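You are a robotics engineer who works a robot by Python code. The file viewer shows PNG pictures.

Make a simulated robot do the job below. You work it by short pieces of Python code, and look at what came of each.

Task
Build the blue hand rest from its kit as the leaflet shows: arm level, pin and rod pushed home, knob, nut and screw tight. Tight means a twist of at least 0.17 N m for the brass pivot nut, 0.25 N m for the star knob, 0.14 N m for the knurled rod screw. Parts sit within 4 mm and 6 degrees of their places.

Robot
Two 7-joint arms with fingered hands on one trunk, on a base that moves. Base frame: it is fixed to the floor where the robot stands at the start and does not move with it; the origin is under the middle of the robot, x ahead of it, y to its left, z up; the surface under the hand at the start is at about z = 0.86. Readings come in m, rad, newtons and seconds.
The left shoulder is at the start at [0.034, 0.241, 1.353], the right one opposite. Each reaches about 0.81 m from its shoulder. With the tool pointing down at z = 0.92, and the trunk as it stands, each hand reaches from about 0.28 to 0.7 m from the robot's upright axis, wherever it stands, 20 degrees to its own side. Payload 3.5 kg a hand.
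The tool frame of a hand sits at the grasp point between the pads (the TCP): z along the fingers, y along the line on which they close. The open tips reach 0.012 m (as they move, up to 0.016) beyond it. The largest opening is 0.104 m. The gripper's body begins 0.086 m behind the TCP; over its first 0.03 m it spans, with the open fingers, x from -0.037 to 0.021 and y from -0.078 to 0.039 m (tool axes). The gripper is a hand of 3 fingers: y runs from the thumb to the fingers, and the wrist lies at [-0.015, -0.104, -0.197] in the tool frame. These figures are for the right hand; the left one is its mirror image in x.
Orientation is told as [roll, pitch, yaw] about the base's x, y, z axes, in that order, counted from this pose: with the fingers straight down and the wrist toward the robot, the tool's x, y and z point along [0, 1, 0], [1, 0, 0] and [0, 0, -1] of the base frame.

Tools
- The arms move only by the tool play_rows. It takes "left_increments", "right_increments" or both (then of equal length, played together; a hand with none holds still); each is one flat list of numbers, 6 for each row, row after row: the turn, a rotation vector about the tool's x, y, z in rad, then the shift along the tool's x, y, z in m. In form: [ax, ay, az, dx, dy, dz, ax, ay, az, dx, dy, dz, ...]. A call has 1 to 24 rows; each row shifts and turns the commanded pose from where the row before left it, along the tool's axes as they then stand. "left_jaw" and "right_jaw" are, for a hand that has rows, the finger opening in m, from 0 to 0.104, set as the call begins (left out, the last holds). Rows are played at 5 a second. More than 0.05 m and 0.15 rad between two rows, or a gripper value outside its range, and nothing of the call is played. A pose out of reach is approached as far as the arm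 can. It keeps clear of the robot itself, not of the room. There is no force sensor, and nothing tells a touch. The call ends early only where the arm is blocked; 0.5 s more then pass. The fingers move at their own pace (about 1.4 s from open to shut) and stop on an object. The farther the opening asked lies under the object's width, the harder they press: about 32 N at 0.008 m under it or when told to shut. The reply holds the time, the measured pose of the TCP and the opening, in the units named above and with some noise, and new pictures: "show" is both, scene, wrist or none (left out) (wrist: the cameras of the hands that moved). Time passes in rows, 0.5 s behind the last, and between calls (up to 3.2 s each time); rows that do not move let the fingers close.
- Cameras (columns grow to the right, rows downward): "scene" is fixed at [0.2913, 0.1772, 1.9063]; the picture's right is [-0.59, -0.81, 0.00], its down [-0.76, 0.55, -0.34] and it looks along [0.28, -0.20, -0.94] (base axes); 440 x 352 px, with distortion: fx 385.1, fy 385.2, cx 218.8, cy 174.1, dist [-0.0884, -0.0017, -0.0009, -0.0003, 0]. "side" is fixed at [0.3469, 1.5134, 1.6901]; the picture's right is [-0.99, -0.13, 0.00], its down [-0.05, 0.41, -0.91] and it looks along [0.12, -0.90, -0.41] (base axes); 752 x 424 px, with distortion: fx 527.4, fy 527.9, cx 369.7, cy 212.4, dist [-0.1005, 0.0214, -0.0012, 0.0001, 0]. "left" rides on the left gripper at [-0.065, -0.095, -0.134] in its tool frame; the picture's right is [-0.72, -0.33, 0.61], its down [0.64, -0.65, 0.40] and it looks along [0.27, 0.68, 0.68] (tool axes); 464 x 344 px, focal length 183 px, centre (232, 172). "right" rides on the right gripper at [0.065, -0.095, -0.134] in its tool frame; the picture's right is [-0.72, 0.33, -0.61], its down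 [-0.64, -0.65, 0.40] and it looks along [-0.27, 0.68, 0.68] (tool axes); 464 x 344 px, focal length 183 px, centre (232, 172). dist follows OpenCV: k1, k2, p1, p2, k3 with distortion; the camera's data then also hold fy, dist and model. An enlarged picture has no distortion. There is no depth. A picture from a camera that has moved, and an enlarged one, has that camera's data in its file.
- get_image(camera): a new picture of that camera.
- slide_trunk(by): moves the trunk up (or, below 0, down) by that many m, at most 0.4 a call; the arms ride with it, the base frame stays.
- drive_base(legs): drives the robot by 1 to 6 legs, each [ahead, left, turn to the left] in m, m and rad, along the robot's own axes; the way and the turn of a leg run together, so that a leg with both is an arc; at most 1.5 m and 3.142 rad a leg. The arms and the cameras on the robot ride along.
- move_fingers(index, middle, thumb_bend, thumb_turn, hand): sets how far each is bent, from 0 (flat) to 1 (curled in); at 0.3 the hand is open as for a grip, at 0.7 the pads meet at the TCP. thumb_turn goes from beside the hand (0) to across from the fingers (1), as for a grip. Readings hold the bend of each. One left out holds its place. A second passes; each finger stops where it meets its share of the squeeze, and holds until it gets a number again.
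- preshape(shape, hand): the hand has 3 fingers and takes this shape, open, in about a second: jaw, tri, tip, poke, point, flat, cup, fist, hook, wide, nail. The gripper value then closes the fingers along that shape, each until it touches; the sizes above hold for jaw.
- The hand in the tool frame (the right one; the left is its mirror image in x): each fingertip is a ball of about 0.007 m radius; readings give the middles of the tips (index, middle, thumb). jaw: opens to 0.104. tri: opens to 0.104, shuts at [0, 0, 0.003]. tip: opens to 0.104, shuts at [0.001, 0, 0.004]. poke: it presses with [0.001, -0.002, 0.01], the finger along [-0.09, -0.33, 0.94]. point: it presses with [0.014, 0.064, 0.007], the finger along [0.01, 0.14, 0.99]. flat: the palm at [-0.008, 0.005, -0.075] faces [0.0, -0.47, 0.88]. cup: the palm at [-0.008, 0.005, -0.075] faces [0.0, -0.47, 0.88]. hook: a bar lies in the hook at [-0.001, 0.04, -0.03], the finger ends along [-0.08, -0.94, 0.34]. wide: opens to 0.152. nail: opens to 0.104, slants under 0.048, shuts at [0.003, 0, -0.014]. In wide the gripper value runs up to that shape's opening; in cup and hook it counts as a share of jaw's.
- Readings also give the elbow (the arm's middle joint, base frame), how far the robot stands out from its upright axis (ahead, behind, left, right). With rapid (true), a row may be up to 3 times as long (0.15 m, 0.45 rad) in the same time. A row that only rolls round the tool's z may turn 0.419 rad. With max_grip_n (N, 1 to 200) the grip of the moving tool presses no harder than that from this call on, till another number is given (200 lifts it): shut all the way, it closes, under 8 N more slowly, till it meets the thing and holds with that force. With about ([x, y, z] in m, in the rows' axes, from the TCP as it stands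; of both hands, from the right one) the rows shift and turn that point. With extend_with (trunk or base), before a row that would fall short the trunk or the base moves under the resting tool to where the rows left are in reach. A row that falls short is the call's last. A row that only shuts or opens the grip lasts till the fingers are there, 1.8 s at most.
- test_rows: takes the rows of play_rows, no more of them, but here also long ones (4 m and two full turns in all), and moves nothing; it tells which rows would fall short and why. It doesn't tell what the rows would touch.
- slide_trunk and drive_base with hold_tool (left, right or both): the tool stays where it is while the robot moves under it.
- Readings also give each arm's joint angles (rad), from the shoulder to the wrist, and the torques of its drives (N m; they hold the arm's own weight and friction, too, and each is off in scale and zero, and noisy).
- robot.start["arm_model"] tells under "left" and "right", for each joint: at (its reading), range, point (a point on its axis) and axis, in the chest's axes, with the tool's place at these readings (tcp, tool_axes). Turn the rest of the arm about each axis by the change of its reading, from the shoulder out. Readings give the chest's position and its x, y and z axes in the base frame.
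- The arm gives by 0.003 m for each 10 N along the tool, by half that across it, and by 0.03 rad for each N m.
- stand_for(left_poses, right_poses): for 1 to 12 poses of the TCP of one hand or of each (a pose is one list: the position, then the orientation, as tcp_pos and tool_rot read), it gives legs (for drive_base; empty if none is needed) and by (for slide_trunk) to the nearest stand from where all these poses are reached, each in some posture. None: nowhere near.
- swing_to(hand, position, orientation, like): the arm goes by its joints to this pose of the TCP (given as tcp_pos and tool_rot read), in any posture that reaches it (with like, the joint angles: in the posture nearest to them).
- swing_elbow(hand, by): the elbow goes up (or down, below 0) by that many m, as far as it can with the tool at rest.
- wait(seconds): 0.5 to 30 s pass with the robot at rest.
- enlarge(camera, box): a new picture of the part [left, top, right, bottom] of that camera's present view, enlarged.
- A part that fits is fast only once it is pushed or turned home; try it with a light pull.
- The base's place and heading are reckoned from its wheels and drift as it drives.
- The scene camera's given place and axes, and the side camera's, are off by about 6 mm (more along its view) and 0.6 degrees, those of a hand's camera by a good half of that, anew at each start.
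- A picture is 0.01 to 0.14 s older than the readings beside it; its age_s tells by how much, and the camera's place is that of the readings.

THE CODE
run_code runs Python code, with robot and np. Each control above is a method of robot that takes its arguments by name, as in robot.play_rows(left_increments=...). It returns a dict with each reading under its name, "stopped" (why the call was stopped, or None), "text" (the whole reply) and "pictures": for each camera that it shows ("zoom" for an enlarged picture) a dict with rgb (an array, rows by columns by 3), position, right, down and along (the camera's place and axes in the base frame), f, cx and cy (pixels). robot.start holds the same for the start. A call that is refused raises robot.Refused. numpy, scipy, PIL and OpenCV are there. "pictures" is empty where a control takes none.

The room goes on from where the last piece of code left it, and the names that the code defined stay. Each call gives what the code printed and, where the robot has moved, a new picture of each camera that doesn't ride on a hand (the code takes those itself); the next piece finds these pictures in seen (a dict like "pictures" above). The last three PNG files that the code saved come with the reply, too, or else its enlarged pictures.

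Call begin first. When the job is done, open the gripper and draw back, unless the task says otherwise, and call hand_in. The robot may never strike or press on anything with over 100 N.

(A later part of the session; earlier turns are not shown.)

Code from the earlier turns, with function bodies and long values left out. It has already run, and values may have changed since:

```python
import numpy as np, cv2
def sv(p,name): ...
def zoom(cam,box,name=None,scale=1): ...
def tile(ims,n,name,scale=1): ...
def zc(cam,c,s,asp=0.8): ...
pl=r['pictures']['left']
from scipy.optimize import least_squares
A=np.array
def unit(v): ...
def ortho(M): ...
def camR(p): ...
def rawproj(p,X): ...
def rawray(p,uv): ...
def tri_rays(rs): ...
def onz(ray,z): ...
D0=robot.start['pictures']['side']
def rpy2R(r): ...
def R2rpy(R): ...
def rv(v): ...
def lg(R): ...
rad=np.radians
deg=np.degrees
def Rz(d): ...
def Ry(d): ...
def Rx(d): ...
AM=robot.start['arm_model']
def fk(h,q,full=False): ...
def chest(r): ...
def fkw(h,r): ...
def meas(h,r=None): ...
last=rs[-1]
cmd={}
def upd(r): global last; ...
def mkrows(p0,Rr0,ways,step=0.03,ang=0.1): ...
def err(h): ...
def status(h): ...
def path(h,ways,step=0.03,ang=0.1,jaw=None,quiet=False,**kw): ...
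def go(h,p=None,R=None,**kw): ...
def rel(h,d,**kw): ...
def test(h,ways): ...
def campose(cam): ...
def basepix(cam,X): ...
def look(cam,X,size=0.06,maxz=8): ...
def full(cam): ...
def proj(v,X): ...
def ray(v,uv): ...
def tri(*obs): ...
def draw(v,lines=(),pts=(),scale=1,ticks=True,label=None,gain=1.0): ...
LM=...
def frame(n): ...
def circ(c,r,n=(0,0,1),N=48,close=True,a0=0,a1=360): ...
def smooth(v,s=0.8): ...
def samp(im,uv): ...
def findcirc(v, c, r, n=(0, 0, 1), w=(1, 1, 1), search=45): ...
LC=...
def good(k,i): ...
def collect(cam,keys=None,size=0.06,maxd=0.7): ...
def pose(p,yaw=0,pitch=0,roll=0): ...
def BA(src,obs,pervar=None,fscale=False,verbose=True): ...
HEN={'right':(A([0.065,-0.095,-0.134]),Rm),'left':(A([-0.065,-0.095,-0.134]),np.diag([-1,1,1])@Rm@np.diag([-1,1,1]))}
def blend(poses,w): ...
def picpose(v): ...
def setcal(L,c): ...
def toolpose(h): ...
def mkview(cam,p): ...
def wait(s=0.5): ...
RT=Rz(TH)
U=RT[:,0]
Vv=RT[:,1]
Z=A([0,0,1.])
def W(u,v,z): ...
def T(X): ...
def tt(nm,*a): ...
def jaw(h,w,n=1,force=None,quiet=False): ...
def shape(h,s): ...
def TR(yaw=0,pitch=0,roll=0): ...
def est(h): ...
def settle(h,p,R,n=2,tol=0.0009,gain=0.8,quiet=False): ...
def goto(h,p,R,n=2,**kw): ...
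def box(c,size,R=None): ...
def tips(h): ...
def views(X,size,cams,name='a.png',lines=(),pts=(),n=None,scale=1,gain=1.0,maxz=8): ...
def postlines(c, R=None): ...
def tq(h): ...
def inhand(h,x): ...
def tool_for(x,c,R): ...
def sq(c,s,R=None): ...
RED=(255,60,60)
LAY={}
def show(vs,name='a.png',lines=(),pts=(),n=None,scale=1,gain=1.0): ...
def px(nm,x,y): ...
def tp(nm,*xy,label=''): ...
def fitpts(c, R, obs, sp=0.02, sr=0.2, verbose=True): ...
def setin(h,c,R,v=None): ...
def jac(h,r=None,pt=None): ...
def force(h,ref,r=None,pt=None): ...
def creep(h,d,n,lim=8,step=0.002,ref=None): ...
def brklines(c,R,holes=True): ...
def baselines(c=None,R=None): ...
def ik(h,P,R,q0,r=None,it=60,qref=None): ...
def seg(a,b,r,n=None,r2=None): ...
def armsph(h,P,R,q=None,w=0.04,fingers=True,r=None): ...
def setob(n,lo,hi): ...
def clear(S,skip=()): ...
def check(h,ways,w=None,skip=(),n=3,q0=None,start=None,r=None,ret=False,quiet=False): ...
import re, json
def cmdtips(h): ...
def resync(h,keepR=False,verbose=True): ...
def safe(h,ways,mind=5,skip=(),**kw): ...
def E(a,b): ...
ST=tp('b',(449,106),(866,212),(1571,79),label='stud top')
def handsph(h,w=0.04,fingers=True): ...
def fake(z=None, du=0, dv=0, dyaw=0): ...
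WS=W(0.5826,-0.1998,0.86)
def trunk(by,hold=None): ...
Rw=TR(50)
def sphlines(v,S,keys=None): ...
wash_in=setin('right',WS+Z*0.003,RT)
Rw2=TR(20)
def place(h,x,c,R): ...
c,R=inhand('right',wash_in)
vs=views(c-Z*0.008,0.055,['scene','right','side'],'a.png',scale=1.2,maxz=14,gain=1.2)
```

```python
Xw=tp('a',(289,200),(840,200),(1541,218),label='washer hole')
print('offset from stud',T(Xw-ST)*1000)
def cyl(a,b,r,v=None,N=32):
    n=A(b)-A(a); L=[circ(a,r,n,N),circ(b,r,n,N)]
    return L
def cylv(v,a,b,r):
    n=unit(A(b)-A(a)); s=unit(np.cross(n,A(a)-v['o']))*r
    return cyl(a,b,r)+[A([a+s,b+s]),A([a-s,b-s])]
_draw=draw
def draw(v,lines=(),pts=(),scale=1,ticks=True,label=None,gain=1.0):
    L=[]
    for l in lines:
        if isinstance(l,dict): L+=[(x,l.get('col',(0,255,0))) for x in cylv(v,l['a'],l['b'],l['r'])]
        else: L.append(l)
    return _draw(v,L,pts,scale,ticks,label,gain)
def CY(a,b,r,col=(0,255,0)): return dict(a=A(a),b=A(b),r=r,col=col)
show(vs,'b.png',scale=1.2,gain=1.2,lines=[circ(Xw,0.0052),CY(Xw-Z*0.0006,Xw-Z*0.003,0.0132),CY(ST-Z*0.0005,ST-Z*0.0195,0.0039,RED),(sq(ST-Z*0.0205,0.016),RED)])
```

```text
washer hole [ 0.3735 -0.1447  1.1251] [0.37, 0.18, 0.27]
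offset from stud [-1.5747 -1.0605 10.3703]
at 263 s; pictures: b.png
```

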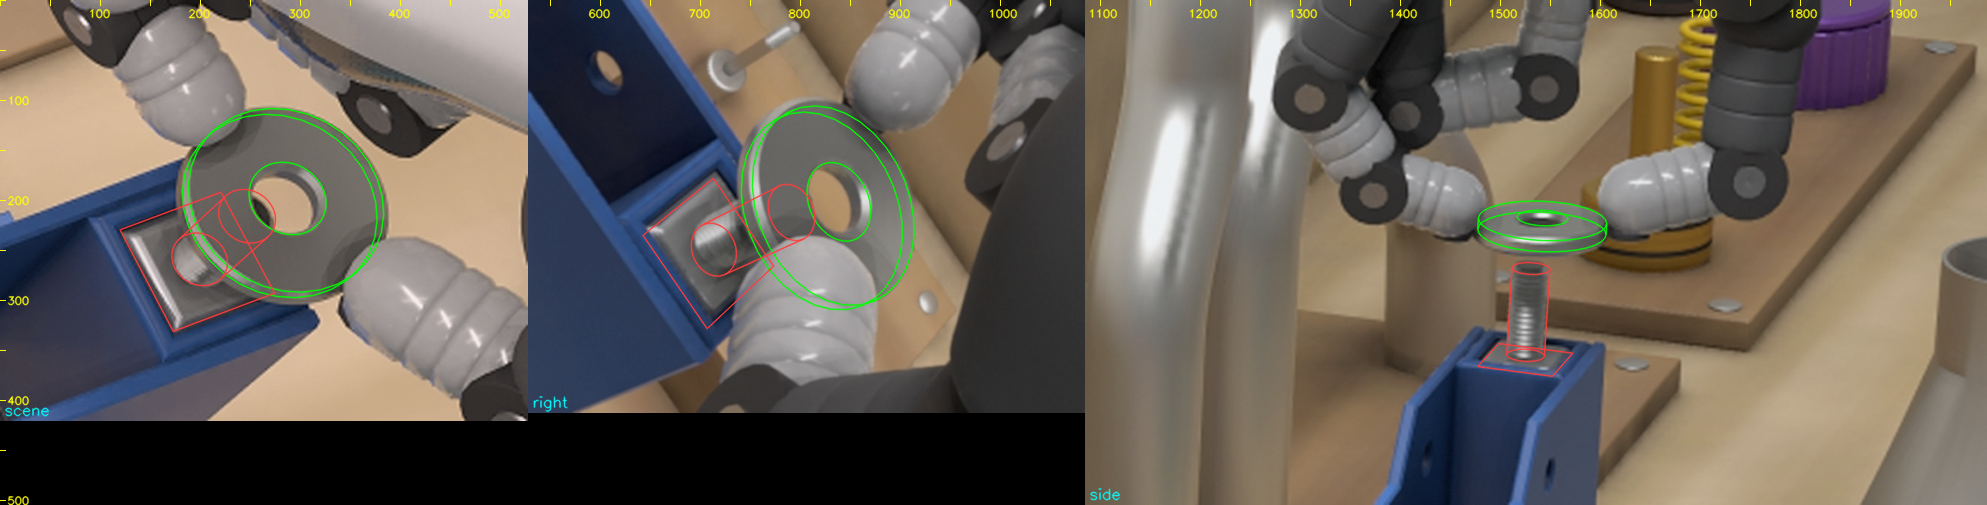

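```python
wash_in=setin('right',Xw,RT,vs['right'])
rel('right',W(0.0015,0.0010,-0.005),step=0.002,quiet=True); wait()
c,R=inhand('right',wash_in); print(T(c-ST)*1000)
vs=views(ST,0.045,['scene','right','side'],'a.png',scale=1.2,maxz=14,gain=1.3)
```

```text
[-0.5755 -0.2248  4.3342]
at 265 s; pictures: scene, side, a.png
```

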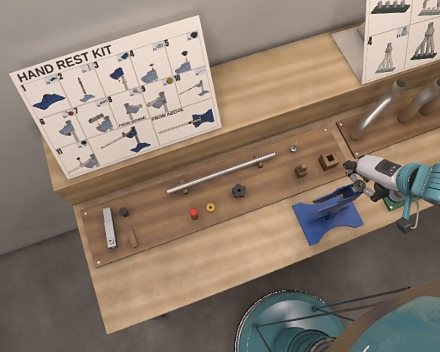

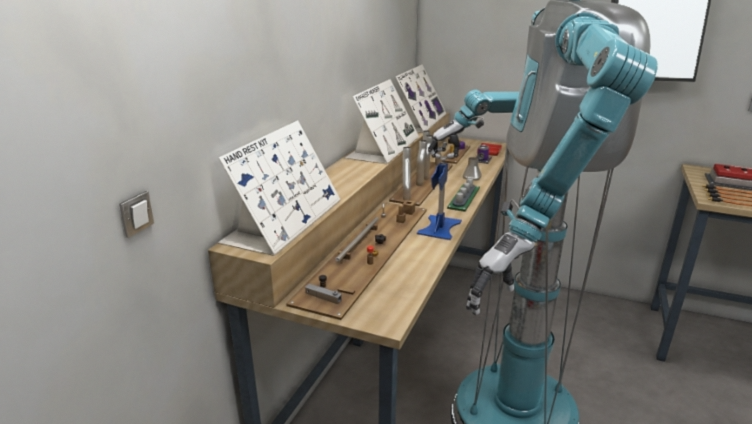

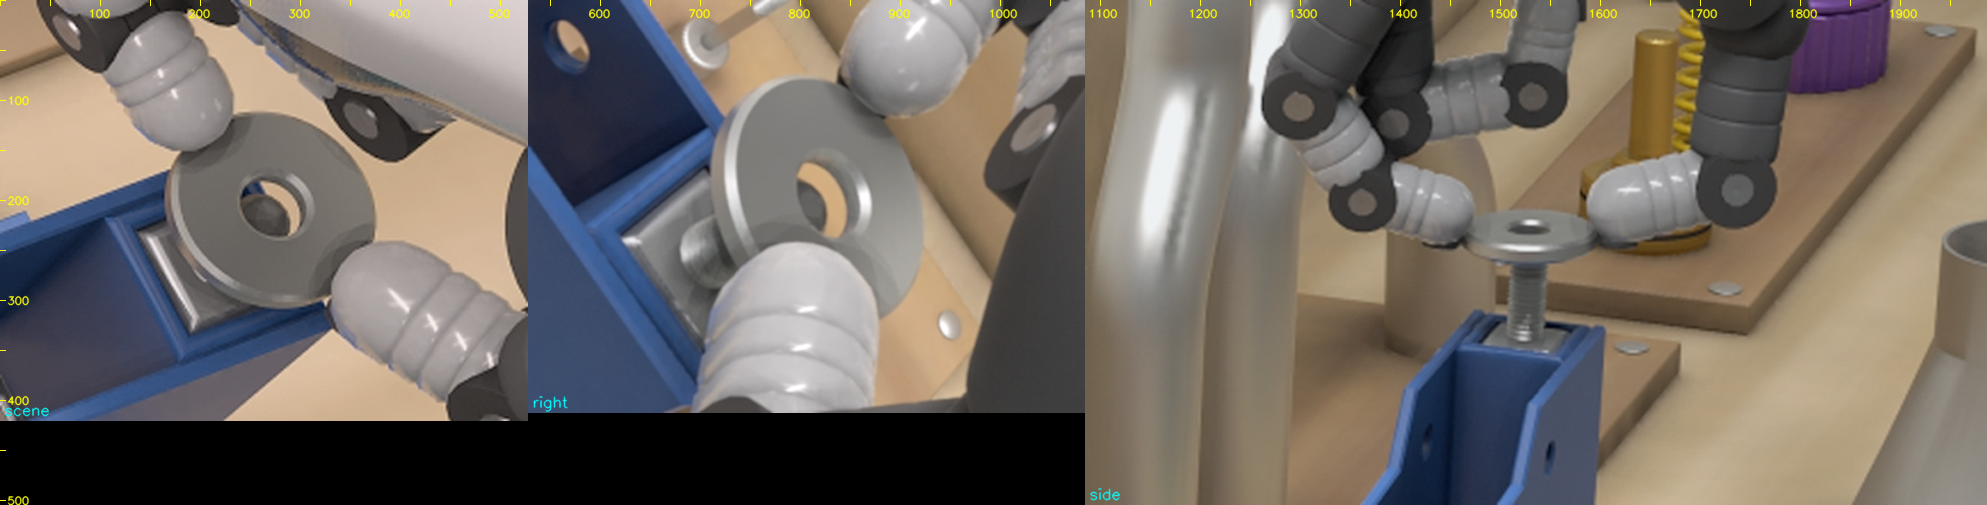

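```python
Xw=tp('a',(277,204),(833,194),(1529,228),label='washer hole'); d=T(Xw-ST); print(d*1000)
rel('right',W(-d[0]*0.8,-d[1]*0.8,-0.0035),step=0.001,quiet=True); jaw('right',0)
vs=views(ST,0.045,['scene','right','side'],'a.png',scale=1.2,maxz=14,gain=1.3)
```

```text
washer hole [ 0.3753 -0.1436  1.1192] [0.34, 0.18, 0.36]
[0.2102 0.0708 4.5027]
right nail w 0.0217 tips [[1.8, 17.2, -13.2], [-8.6, -3.1, -53.6], [1.5, -19.4, -15.1]] [0.72, 0.98, 0.5, 1.0]
at 266 s; pictures: scene, side, a.png
```

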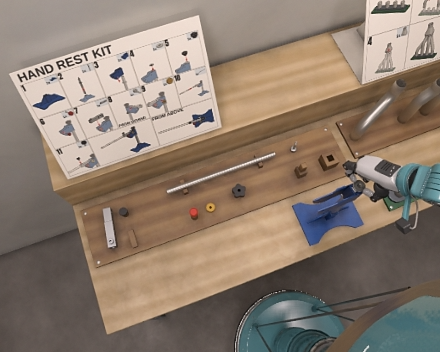

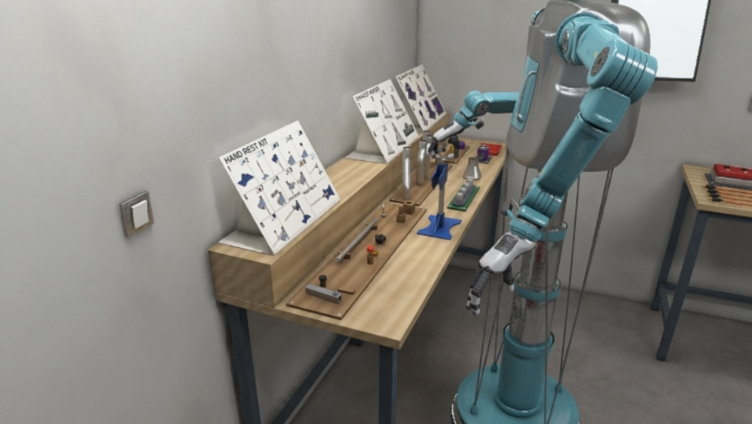

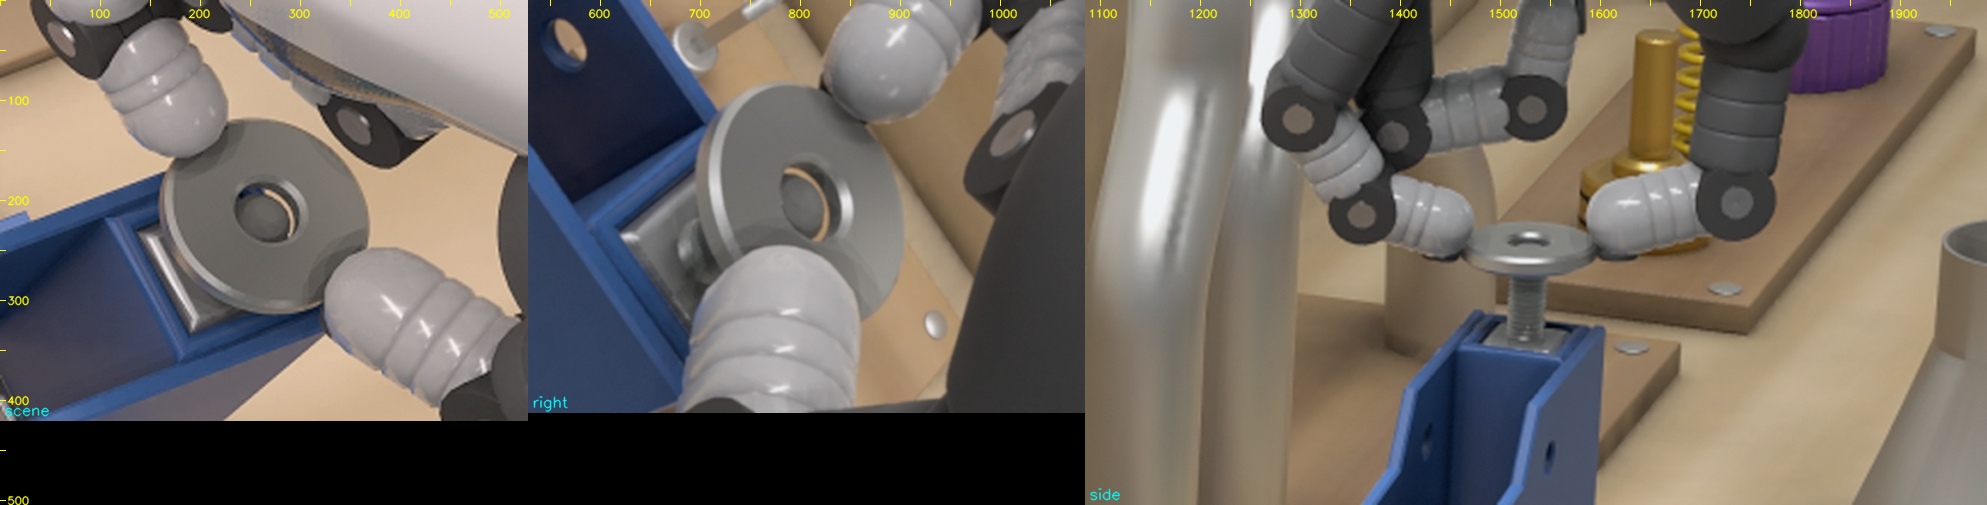

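```python
rel('right',-Z*0.005,step=0.001,quiet=True); jaw('right',0)
vs=views(ST-Z*0.005,0.045,['scene','right','side'],'a.png',scale=1.2,maxz=14,gain=1.3)
```

```text
right nail w 0.0217 tips [[1.8, 17.2, -13.2], [-8.6, -3.1, -53.6], [1.5, -19.4, -15.1]] [0.72, 0.98, 0.5, 1.0]
at 268 s; pictures: scene, side, a.png
```

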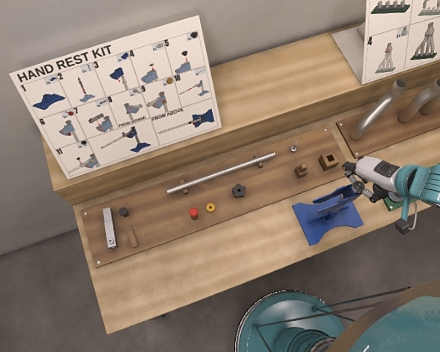

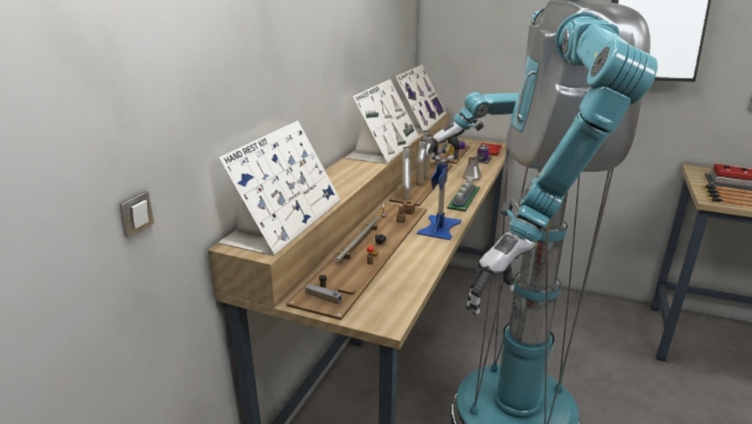

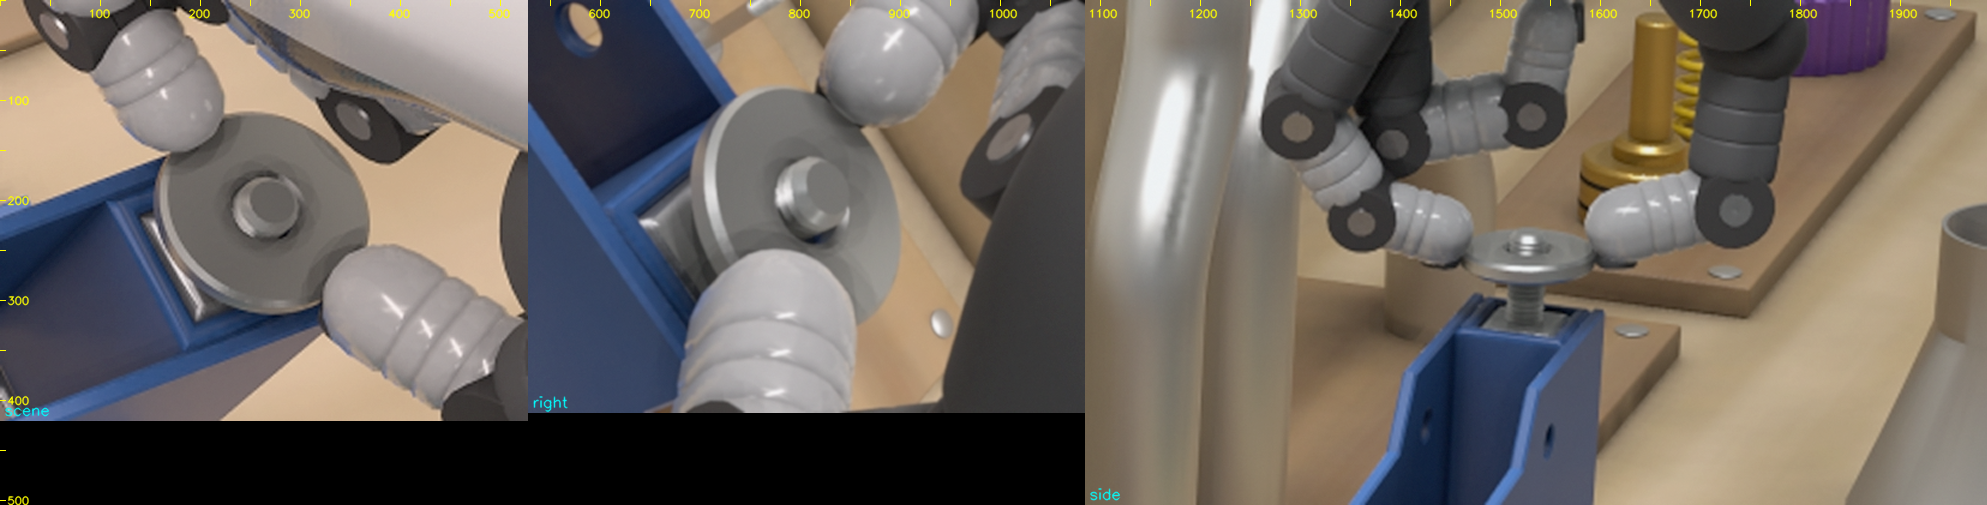

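```python
rel('right',-Z*0.009,step=0.0015,quiet=True)
jaw('right',0.036); rel('right',Z*0.05,step=0.01); wait()
vs=views(ST-Z*0.01,0.05,['scene','right','side'],'a.png',scale=1.2,maxz=14,gain=1.3)
vk=views(LM['knob']-Z*0.01,0.05,['scene','right','side'],'b.png',scale=1.2,maxz=14,gain=1.8)
```

```text
right nail w 0.0353 tips [[0.8, 25.8, -12.9], [-8.0, -3.7, -48.0], [0.8, -26.0, -15.7]] [0.66, 0.93, 0.47, 1.0]
right t 271.8 p [ 0.3256 -0.2377  1.1411] rpy [0.1 0.2 4.9] err mm [ 0.3  1.  -0.8] deg [0.18 0.13 0.06] w 0.0353 q [-0.24  0.62 -0.32  2.24  0.17 -1.18  0.56]
at 272 s; pictures: scene, side, a.png, b.png
```

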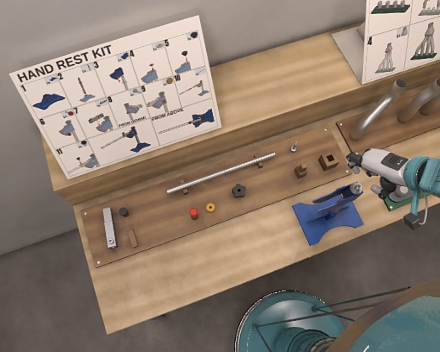

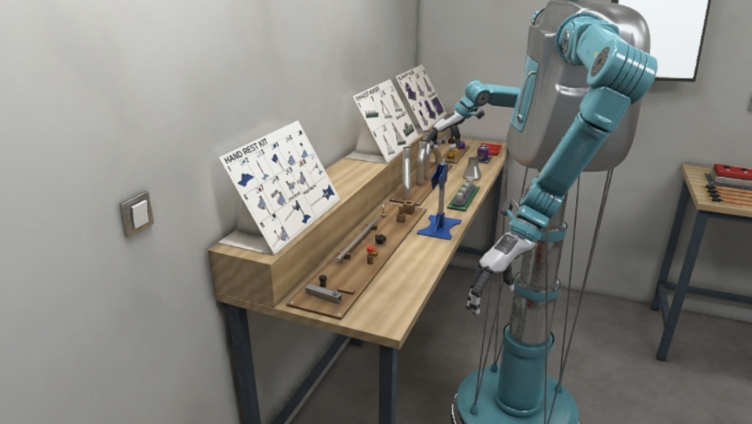

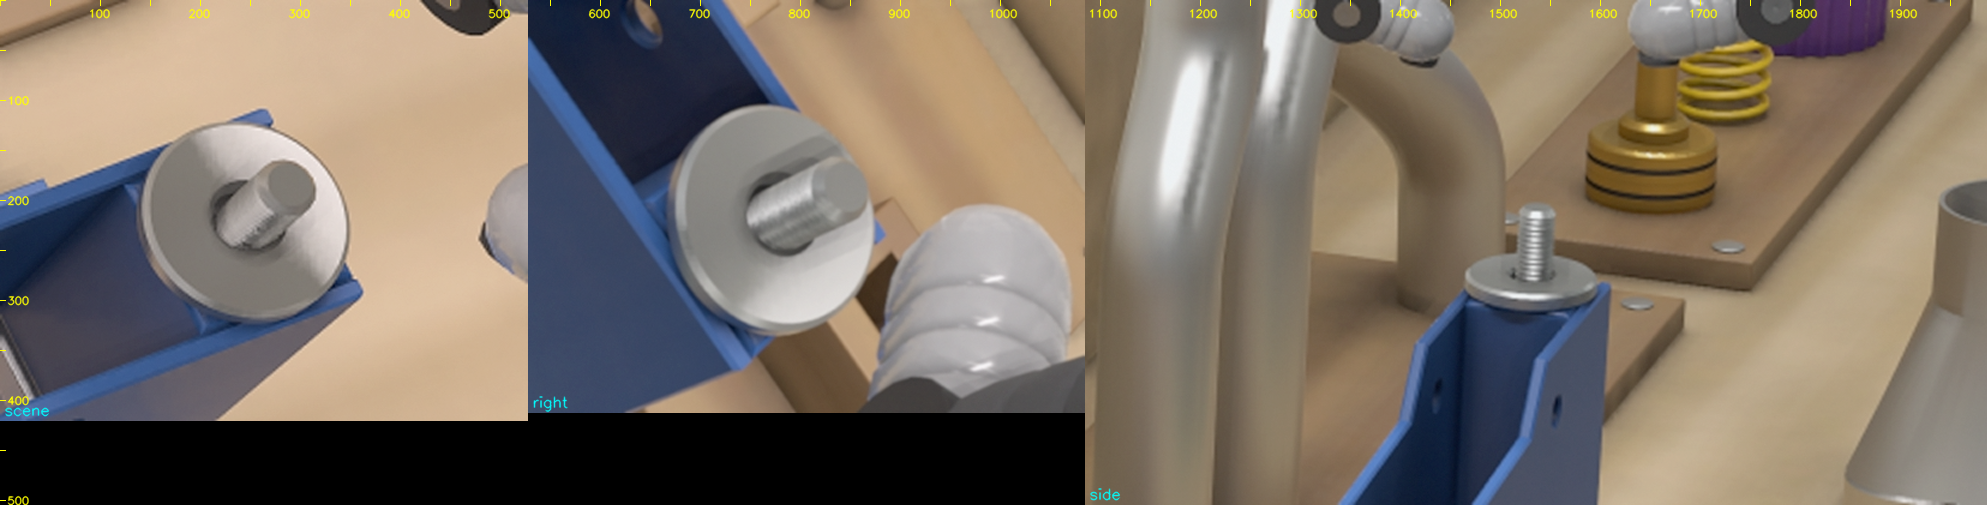

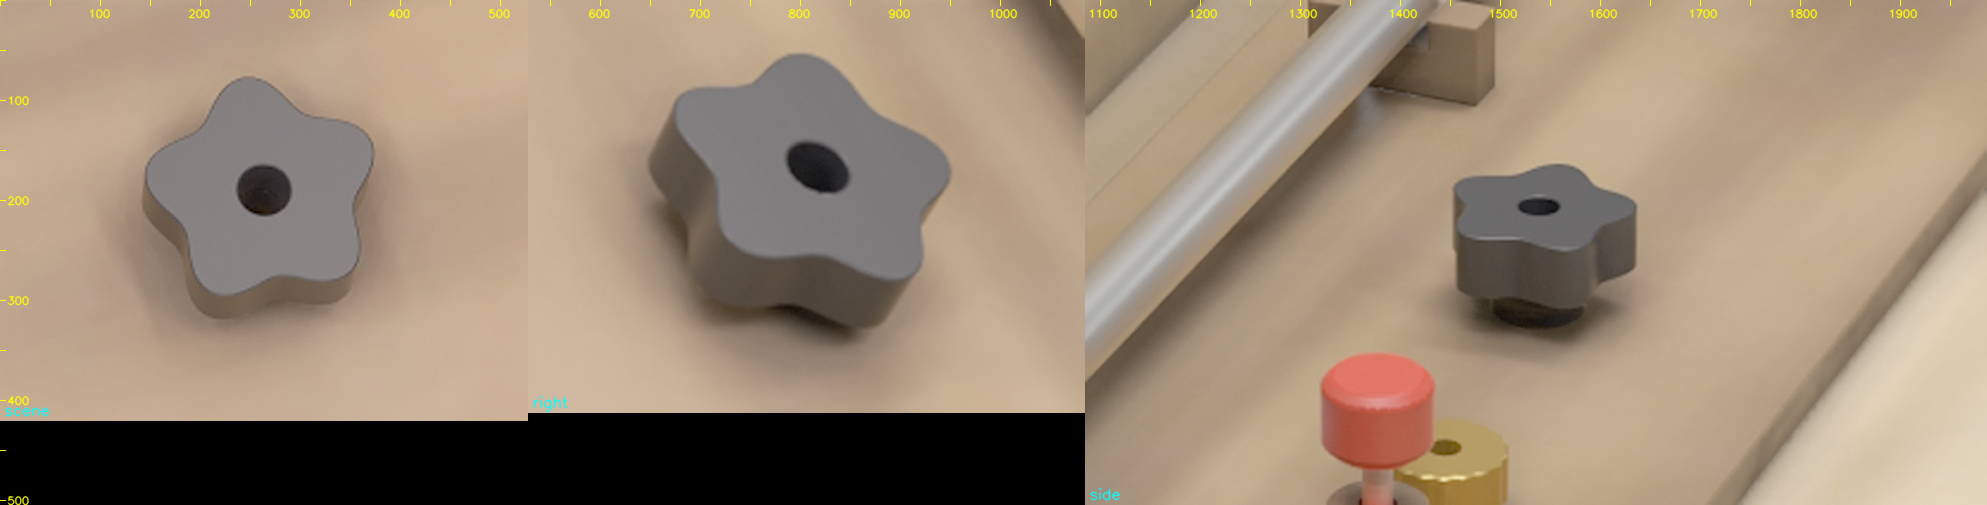

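```python
KN=tp('b',(264,190),(818,167),(1538,206),label='knob top')
v=vk['scene']; g=smooth(v); hsv=cv2.cvtColor(v['rgb'],cv2.COLOR_RGB2HSV)
ang=np.arange(0,360,3); rr=np.arange(0.012,0.024,0.0001)
Pq=KN+(np.cos(rad(ang))[:,None,None]*U+np.sin(rad(ang))[:,None,None]*Vv)*rr[None,:,None]
s=samp(g,proj(v,Pq)); d=np.linalg.norm(s-s[:,:1],axis=2); rp=rr[(d>14).argmax(1)]
k=np.mean(rp*np.exp(5j*rad(ang))); print('mean r',rp.mean(),'amp',2*abs(k),'lobe angle',deg(np.angle(k))/5, rp.min(),rp.max())
KA=deg(np.angle(k))/5
ST=tp('a',(289,185),(842,185),(1537,209),label='stud top')
def bestik(h,P,R,r=None,n=12,seed=0):
    rng=np.random.default_rng(seed); lo,hi=A(AM[h]['range']).T; out=[]
    for i in range(n):
        q0=A([0.5,0.6,-0.5,1.6,0,-1,0])+rng.normal(0,1,7)*A([.6,.4,.7,.4,1.3,.8,1.5]); q,e=ik(h,P,R,np.clip(q0,lo+.1,hi-.1),r,80)
        if e<5e-4: out.append(q)
    return out
def sweep(h,P,R,axis,q0,r=None,step=8,maxa=200,piv=None):
    res=[]
    for s in (-1,1):
        q=A(q0); a=0
        while abs(a)<maxa:
            Q=rv(unit(axis)*rad(a+s*step)); q2,e=ik(h,P if piv is None else piv+Q@(P-piv),Q@R,q,r,40)
            if e>5e-4 or np.abs(q2-q).max()>0.6: break
            q=q2; a+=s*step
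        res.append(a)
    return res
for h,y0 in [('right',10),('left',-40)]:
    for z in [1.4,1.5,1.6]:
        for du in [0,-0.1]:
            r=fake(z,du); P=ST+Z*0.015; q,e=ik(h,P,TR(y0),[0.3,0.6,-0.4,1.8,0.2,-1.2,0.5],r,100)
            print(h,z,du,round(e*1e3,1),A(sweep(h,P,TR(y0),Z,q,r))+y0)
print([l for l in last['text'].split('\n') if 'allow' in l])
```

```text
knob top [0.5247 0.0696 0.8838] [0.14, 0.27, 0.37]
mean r 0.017559999999999968 amp 0.002483655126008289 lobe angle -12.010800860093703 0.014899999999999983 0.02029999999999995
stud top [ 0.375  -0.143   1.1148] [0.34, 0.29, 0.41]
right 1.4 0 55.9 [10 10]
right 1.4 -0.1 0.0 [-86 210]
right 1.5 0 0.0 [-78 210]
right 1.5 -0.1 0.0 [-102  210]
right 1.6 0 0.0 [-110  210]
right 1.6 -0.1 0.0 [-166  202]
left 1.4 0 0.0 [-104  -16]
left 1.4 -0.1 2.4 [-48 -40]
left 1.5 0 0.0 [-96 -16]
left 1.5 -0.1 63.4 [-40 -40]
left 1.6 0 0.0 [-72 -24]
left 1.6 -0.1 140.0 [-40 -40]
[]
at 272 s; pictures: none, as the robot has not moved
```

```python
print('rear table leg',T(onz(rawray(D0,(662,358)),0.0)),'front-left bench leg',T(onz(rawray(D0,(388,345)),0.8)))
print('tool chest',[T(onz(rawray(pl,uv),z)).round(2) for uv,z in [((186,250),0.0),((186,250),0.5),((150,320),0.0)]])
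COR=[np.eye(3),np.zeros(3)]
def meas(h,r=None):
    r=r or last; return COR[0]@A(r[h+'_tcp_pos'])+COR[1],COR[0]@rpy2R(r[h+'_tool_rot'])
def chest(r):
    c,C=A(r['chest position']),ortho(A(r['chest axes']).T); return COR[0]@c+COR[1],COR[0]@C
def picpose(v):
    t,Rr=HEN[v['cam']]; R=v['rR']@Rr.T; return COR[0]@(v['ro']-R@t)+COR[1],COR[0]@R
def cmdtips(h):
    t=robot.test_rows(**{h+'_increments':[0.]*6})['text']
    return A(json.loads(re.search(r'base frame\): (\[\[.*\]\])',t).group(1)))@COR[0].T+COR[1]
def basepose(r=None):
    x,y,a=(r or last)['robot x, y, heading']; return COR[0]@A([x,y,0])+COR[1],COR[0]@rv([0,0,a])
def drive_to(u,v,hd=0.0):
    o,Rb=basepose(); d=Rb.T@(W(u,v,0)-o); dth=lg(Rb.T@RT@Rz(hd))[2]
    legs=[]
    if abs(dth)>0.02: legs.append([0,0,float(dth)]); d=rv([0,0,-dth])@d
    legs.append([float(d[0]),float(d[1]),0.])
    upd(robot.drive_base(legs=legs)); o2,R2=basepose(); Q=R2@Rb.T
    for h in cmd:
        cmd[h]=(o2+Q@(cmd[h][0]-o),Q@cmd[h][1])
        P=(cmdtips(h)-A(last[h+'_fingertips'])@cmd[h][1].T).mean(0)
        if np.linalg.norm(P-cmd[h][0])>0.0012 or np.linalg.norm(err(h)[1])>1: resync(h,np.linalg.norm(err(h)[1])<1)
    print('base at',T(o2).round(3),deg(lg(R2@RT.T))[2].round(1))
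def applycor(x,piv):
    Q=rv([0,0,x[2]]); t=piv+A([x[0],x[1],0])-Q@piv
    COR[1]=Q@COR[1]+t; COR[0]=Q@COR[0]
    for h in cmd: cmd[h]=(Q@cmd[h][0]+t,Q@cmd[h][1])
def register(cams=('left','right'),keys=('rBR','rTR','rTL','rBL','nut'),size=0.07,search=70,apply=True,maxd=0.75):
    ob=[]
    for cam in cams:
        for k in keys:
            if np.linalg.norm(LM[k]-campose(cam)[0])>maxd: continue
            v=look(cam,LM[k],size)
            if v is None: continue
            uv,i=findcirc(v,LM[k],LC[k][0],w=LC[k][1],search=search)
            if good(k,i): ob.append((v,k,uv))
    if len(ob)<2: print('too few landmarks',[(v['cam'],k) for v,k,uv in ob]); return ob
    piv=W(0.4,-0.1,0)
    def res(x):
        Q=rv([0,0,x[2]*1e-3]); t=piv+A([x[0],x[1],0])*1e-3-Q@piv; out=[]
        for v,k,uv in ob:
            o,d=ray(v,uv); o=Q@o+t; d=Q@d; e=np.cross(LM[k]-o,d)*1000; out+=list(e/0.6)
        return np.r_[out,x[:2]/15,x[2]/15]
    s=least_squares(res,np.zeros(3),loss='soft_l1'); r=np.linalg.norm(res(s.x)[:-3].reshape(-1,3),axis=1)*0.6
    print('register mm',T([*s.x[:2],0])[:2].round(1),'deg',round(deg(s.x[2]*1e-3),2),[(v['cam'],k,round(e,1)) for (v,k,uv),e in zip(ob,r)])
    if apply: applycor(s.x*1e-3,piv)
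    return ob
setob('knobtop',(.354,-.165,1.096),(.396,-.122,1.116))
shape('right','tri')
safe('right',[(W(0.42,-0.2,1.22),TR(20))])
safe('left',[(W(0.25,0.52,1.12),TR(20)),(W(0.42,0.36,1.15),TR(0))])
_=register(apply=False)
```

```text
rear table leg [-0.6353 -0.827   0.    ] front-left bench leg [0.3215 0.5054 0.8   ]
tool chest [array([0.8 , 1.59, 0.  ]), array([0.6, 1. , 0.5]), array([0.31, 2.08, 0.  ])]
clear [(38, ('fingers', 'knobtop'), '1/6'), (50, ('fingers', 'posttop'), '1/6'), (58, ('fingers', 'brk'), '1/6')] ik err 0.0 q [-0.18  0.84 -0.08  2.31  0.52 -1.28  0.52]
right t 274.5 p [ 0.3564 -0.3018  1.22  ] rpy [0.1 0.3 5. ] err mm [2.8 0.5 0. ] deg [0.03 0.29 0.05] w 0.098 q [-0.16  0.83 -0.09  2.31  0.53 -1.28  0.51]
clear [(181, ('fingers', 'leaflet'), '23/23'), (212, ('palm', 'leaflet'), '23/23'), (229, ('fingers', 'shelf'), '23/23')] ik err 0.0 q [ 0.77  0.83 -1.17  1.63  0.66 -0.83  0.66]
left t 278.5 p [0.4995 0.2384 1.1509] rpy [ -0.1   0.1 -15.1] err mm [ 0.3 -0.   0.9] deg [-0.1   0.09  0.  ] w 0.1039 q [ 0.75  0.82 -1.13  1.62  0.66 -0.85  0.63]
register mm [-0.6  0.3] deg -0.13 [('left', 'rTL', np.float64(0.2)), ('left', 'nut', np.float64(1.3)), ('right', 'rBR', np.float64(0.3)), ('right', 'nut', np.float64(0.7))]
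at 280 s; pictures: scene, side, 697_zoom.png, 698_zoom.png, 699_zoom.png
```

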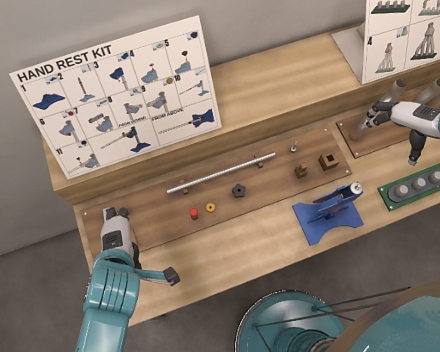

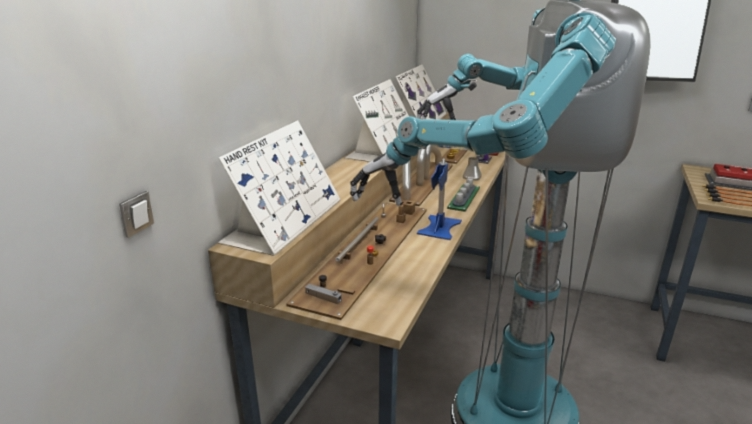

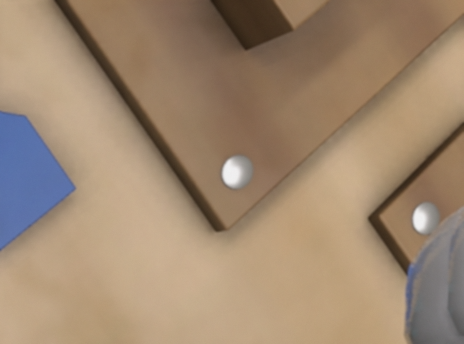

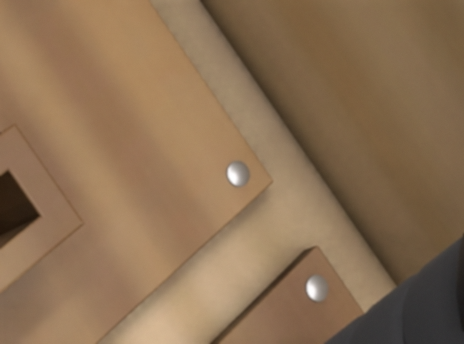

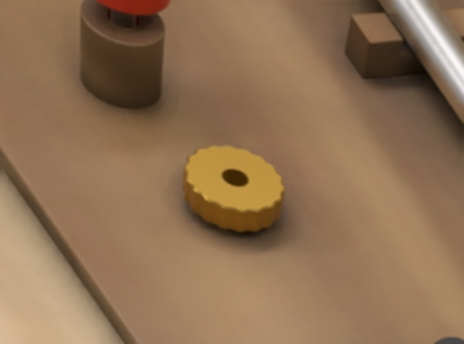

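```python
rel('left',Z*0.08,quiet=True)
drive_to(-0.02,0.25,0); status('right'); status('left')
Rk=TR(KA)
shape('right','tri'); jaw('right',0.064)
safe('right',[(W(0.45,0.07,1.22),Rk)]); wait()
_=register(); _=register(); sv(np.zeros((2,2,3),np.uint8),'a.png')
```

```text
left cmd re-synced by mm [ 0.6  1.5 -0.1] deg [0. 0. 0.] from reading mm [ 0.9 -2.   0.2]
right cmd re-synced by mm [ 1.8  1.6 -1. ] deg [0. 0. 0.] from reading mm [ 0.1 -1.8 -0.3]
base at [-0.02   0.248  0.   ] 0.6
right t 285.9 p [ 0.3134 -0.134   1.2197] rpy [ 0.1 -0.2 -9.6] err mm [0.3 2.4 0.7] deg [ 0.08 -0.25 -0.06] w 0.098 q [-0.18  0.83 -0.09  2.3   0.52 -1.27  0.51]
left t 285.9 p [0.587  0.3529 1.2303] rpy [ -0.1  -0.2 -29.7] err mm [-0.7  2.1  0.4] deg [-0.18 -0.09 -0.17] w 0.1039 q [ 0.86  0.9  -1.09  1.8   0.77 -1.01  0.64]
right tri w 0.0656 tips [[8.6, 40.4, 3.5], [-8.7, 39.5, 4.4], [-0.7, -38.5, 3.4]] [0.45, 0.45, 0.45, 0.99]
clear [(119, ('fingers', 'knobtop'), '1/9'), (126, ('fingers', 'brk'), '1/9'), (126, ('fingers', 'nose'), '1/9')] ik err 0.0 q [ 0.39  0.33 -0.52  1.92  0.04 -1.61  0.76]
right t 290.4 p [ 0.454  -0.0497  1.2206] rpy [ -0.1   0.  -26.9] err mm [ 1.3 -0.3  0.6] deg [-0.1   0.05  0.21] w 0.0662 q [ 0.39  0.32 -0.51  1.92  0.04 -1.61  0.75]
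register mm [-1.1 -0.3] deg -0.25 [('left', 'rTL', np.float64(0.1)), ('left', 'rBL', np.float64(0.2)), ('left', 'nut', np.float64(0.6)), ('right', 'rBR', np.float64(0.1)), ('right', 'nut', np.float64(0.3))]
register mm [0. 0.] deg 0.0 [('left', 'rTL', np.float64(0.1)), ('left', 'rBL', np.float64(0.2)), ('left', 'nut', np.float64(0.6)), ('right', 'rBR', np.float64(0.1)), ('right', 'nut', np.float64(0.3))]
at 291 s; pictures: scene, side
```

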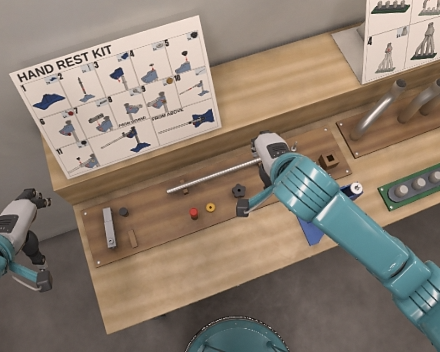

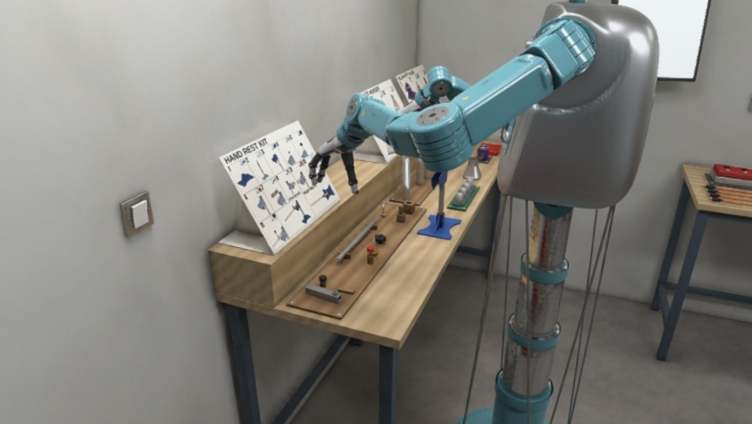

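```python
v1=views(W(0.585,0.25,0.885),0.06,['scene','right','left','side'],'a.png',maxz=12,gain=1.2,n=4,scale=0.95)
v2=views(W(0.497,0.215,0.895),0.07,['scene','right','left','side'],'b.png',maxz=12,gain=1.2,n=4,scale=0.95)
v3=views(W(0.555,0.425,0.88),0.13,['scene','left','side'],'c.png',maxz=12,gain=1.2,scale=1.2)
```

```text
at 291 s; pictures: c.png
```

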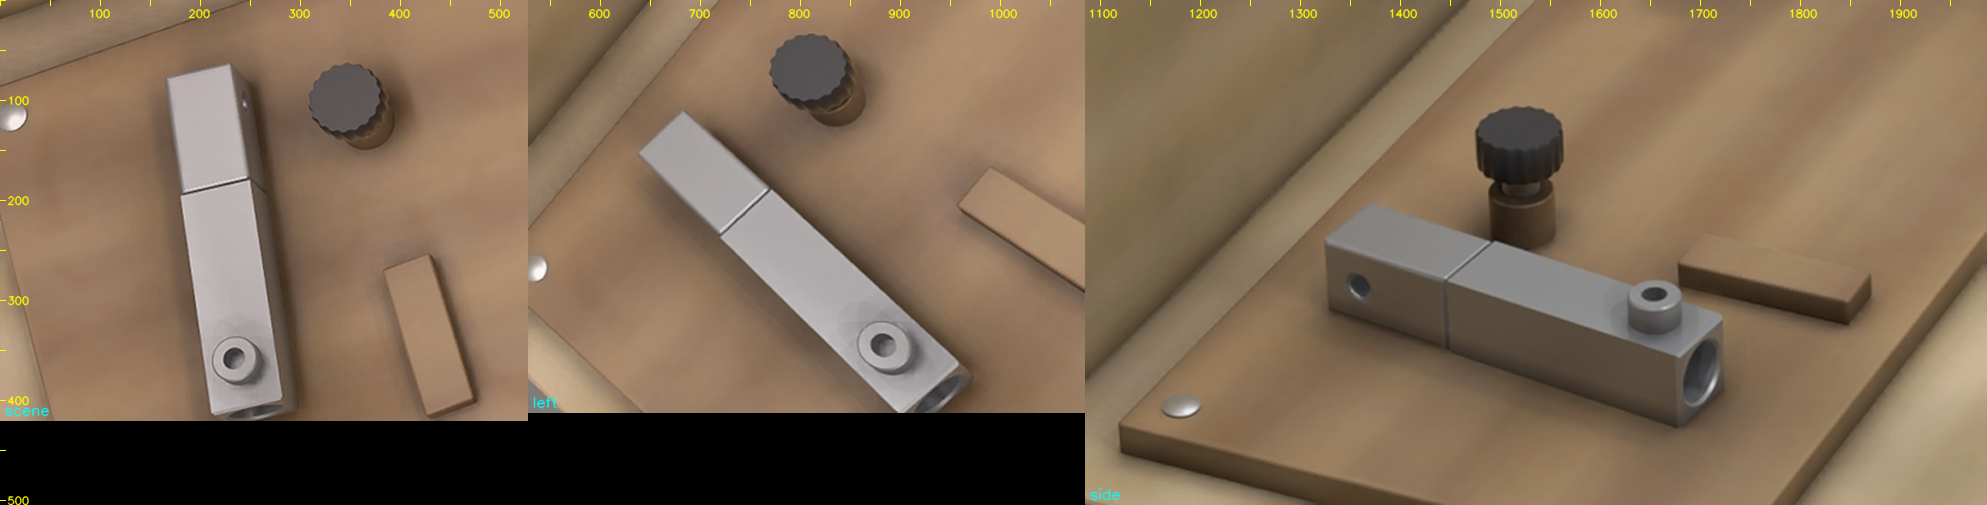

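```python
Ar={}
Ar['boss']=tp('c',(234,358),(882,346),(1654,294),label='boss top')
Ar['p0l']=tp('c',(167,78),(638,154),(1325,240),label='pivot end, left top'); Ar['p0r']=tp('c',(231,64),(683,110),(1372,204),label='pivot end, right top')
Ar['p1l']=tp('c',(212,415),(1679,356),label='mouth left top'); Ar['p1r']=tp('c',(283,399),(959,362),(1722,316),label='mouth right top')
tp('c',(181,195),(720,237),(1449,280),label='seam l'); tp('c',(250,179),(772,190),(1495,241),label='seam r')
SC=tp('c',(346,98),(808,68),(1519,129),label='screw top')
print(T(onz(ray(*px('c',1678,427)),0.86)),T(onz(ray(*px('c',1329,309)),0.86)))
tp('c',(383,269),(957,206),(1678,263),label='small block corner'); tp('c',(427,415),(1847,302),label='small block corner')
vc=dict(v3); LAYc=LAY['c']
show(v1,'a.png',n=2,gain=1.2,scale=1.2); show(v2,'b.png',n=2,gain=1.2,scale=1.2)
```

```text
boss top [0.51   0.4457 0.8901] [0.26, 0.29, 0.07]
pivot end, left top [0.6071 0.4439 0.8816] [0.2, 0.24, 0.06]
pivot end, right top [0.6045 0.4233 0.8816] [0.03, 0.19, 0.18]
mouth left top [0.4973 0.4579 0.8822] [0.09, 0.09]
mouth right top [0.495  0.4363 0.8816] [0.44, 0.06, 0.39]
seam l [0.5679 0.4492 0.8823] [0.28, 0.2, 0.34]
seam r [0.5654 0.4275 0.8819] [0.22, 0.27, 0.06]
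screw top [0.577  0.3904 0.8925] [0.19, 0.29, 0.21]
[0.4984 0.4572 0.86  ] [0.6073 0.4435 0.86  ]
small block corner [0.5267 0.3982 0.8674] [0.33, 0.44, 0.14]
small block corner [0.4776 0.3979 0.8674] [0.18, 0.18]
at 291 s; pictures: a.png, b.png
```

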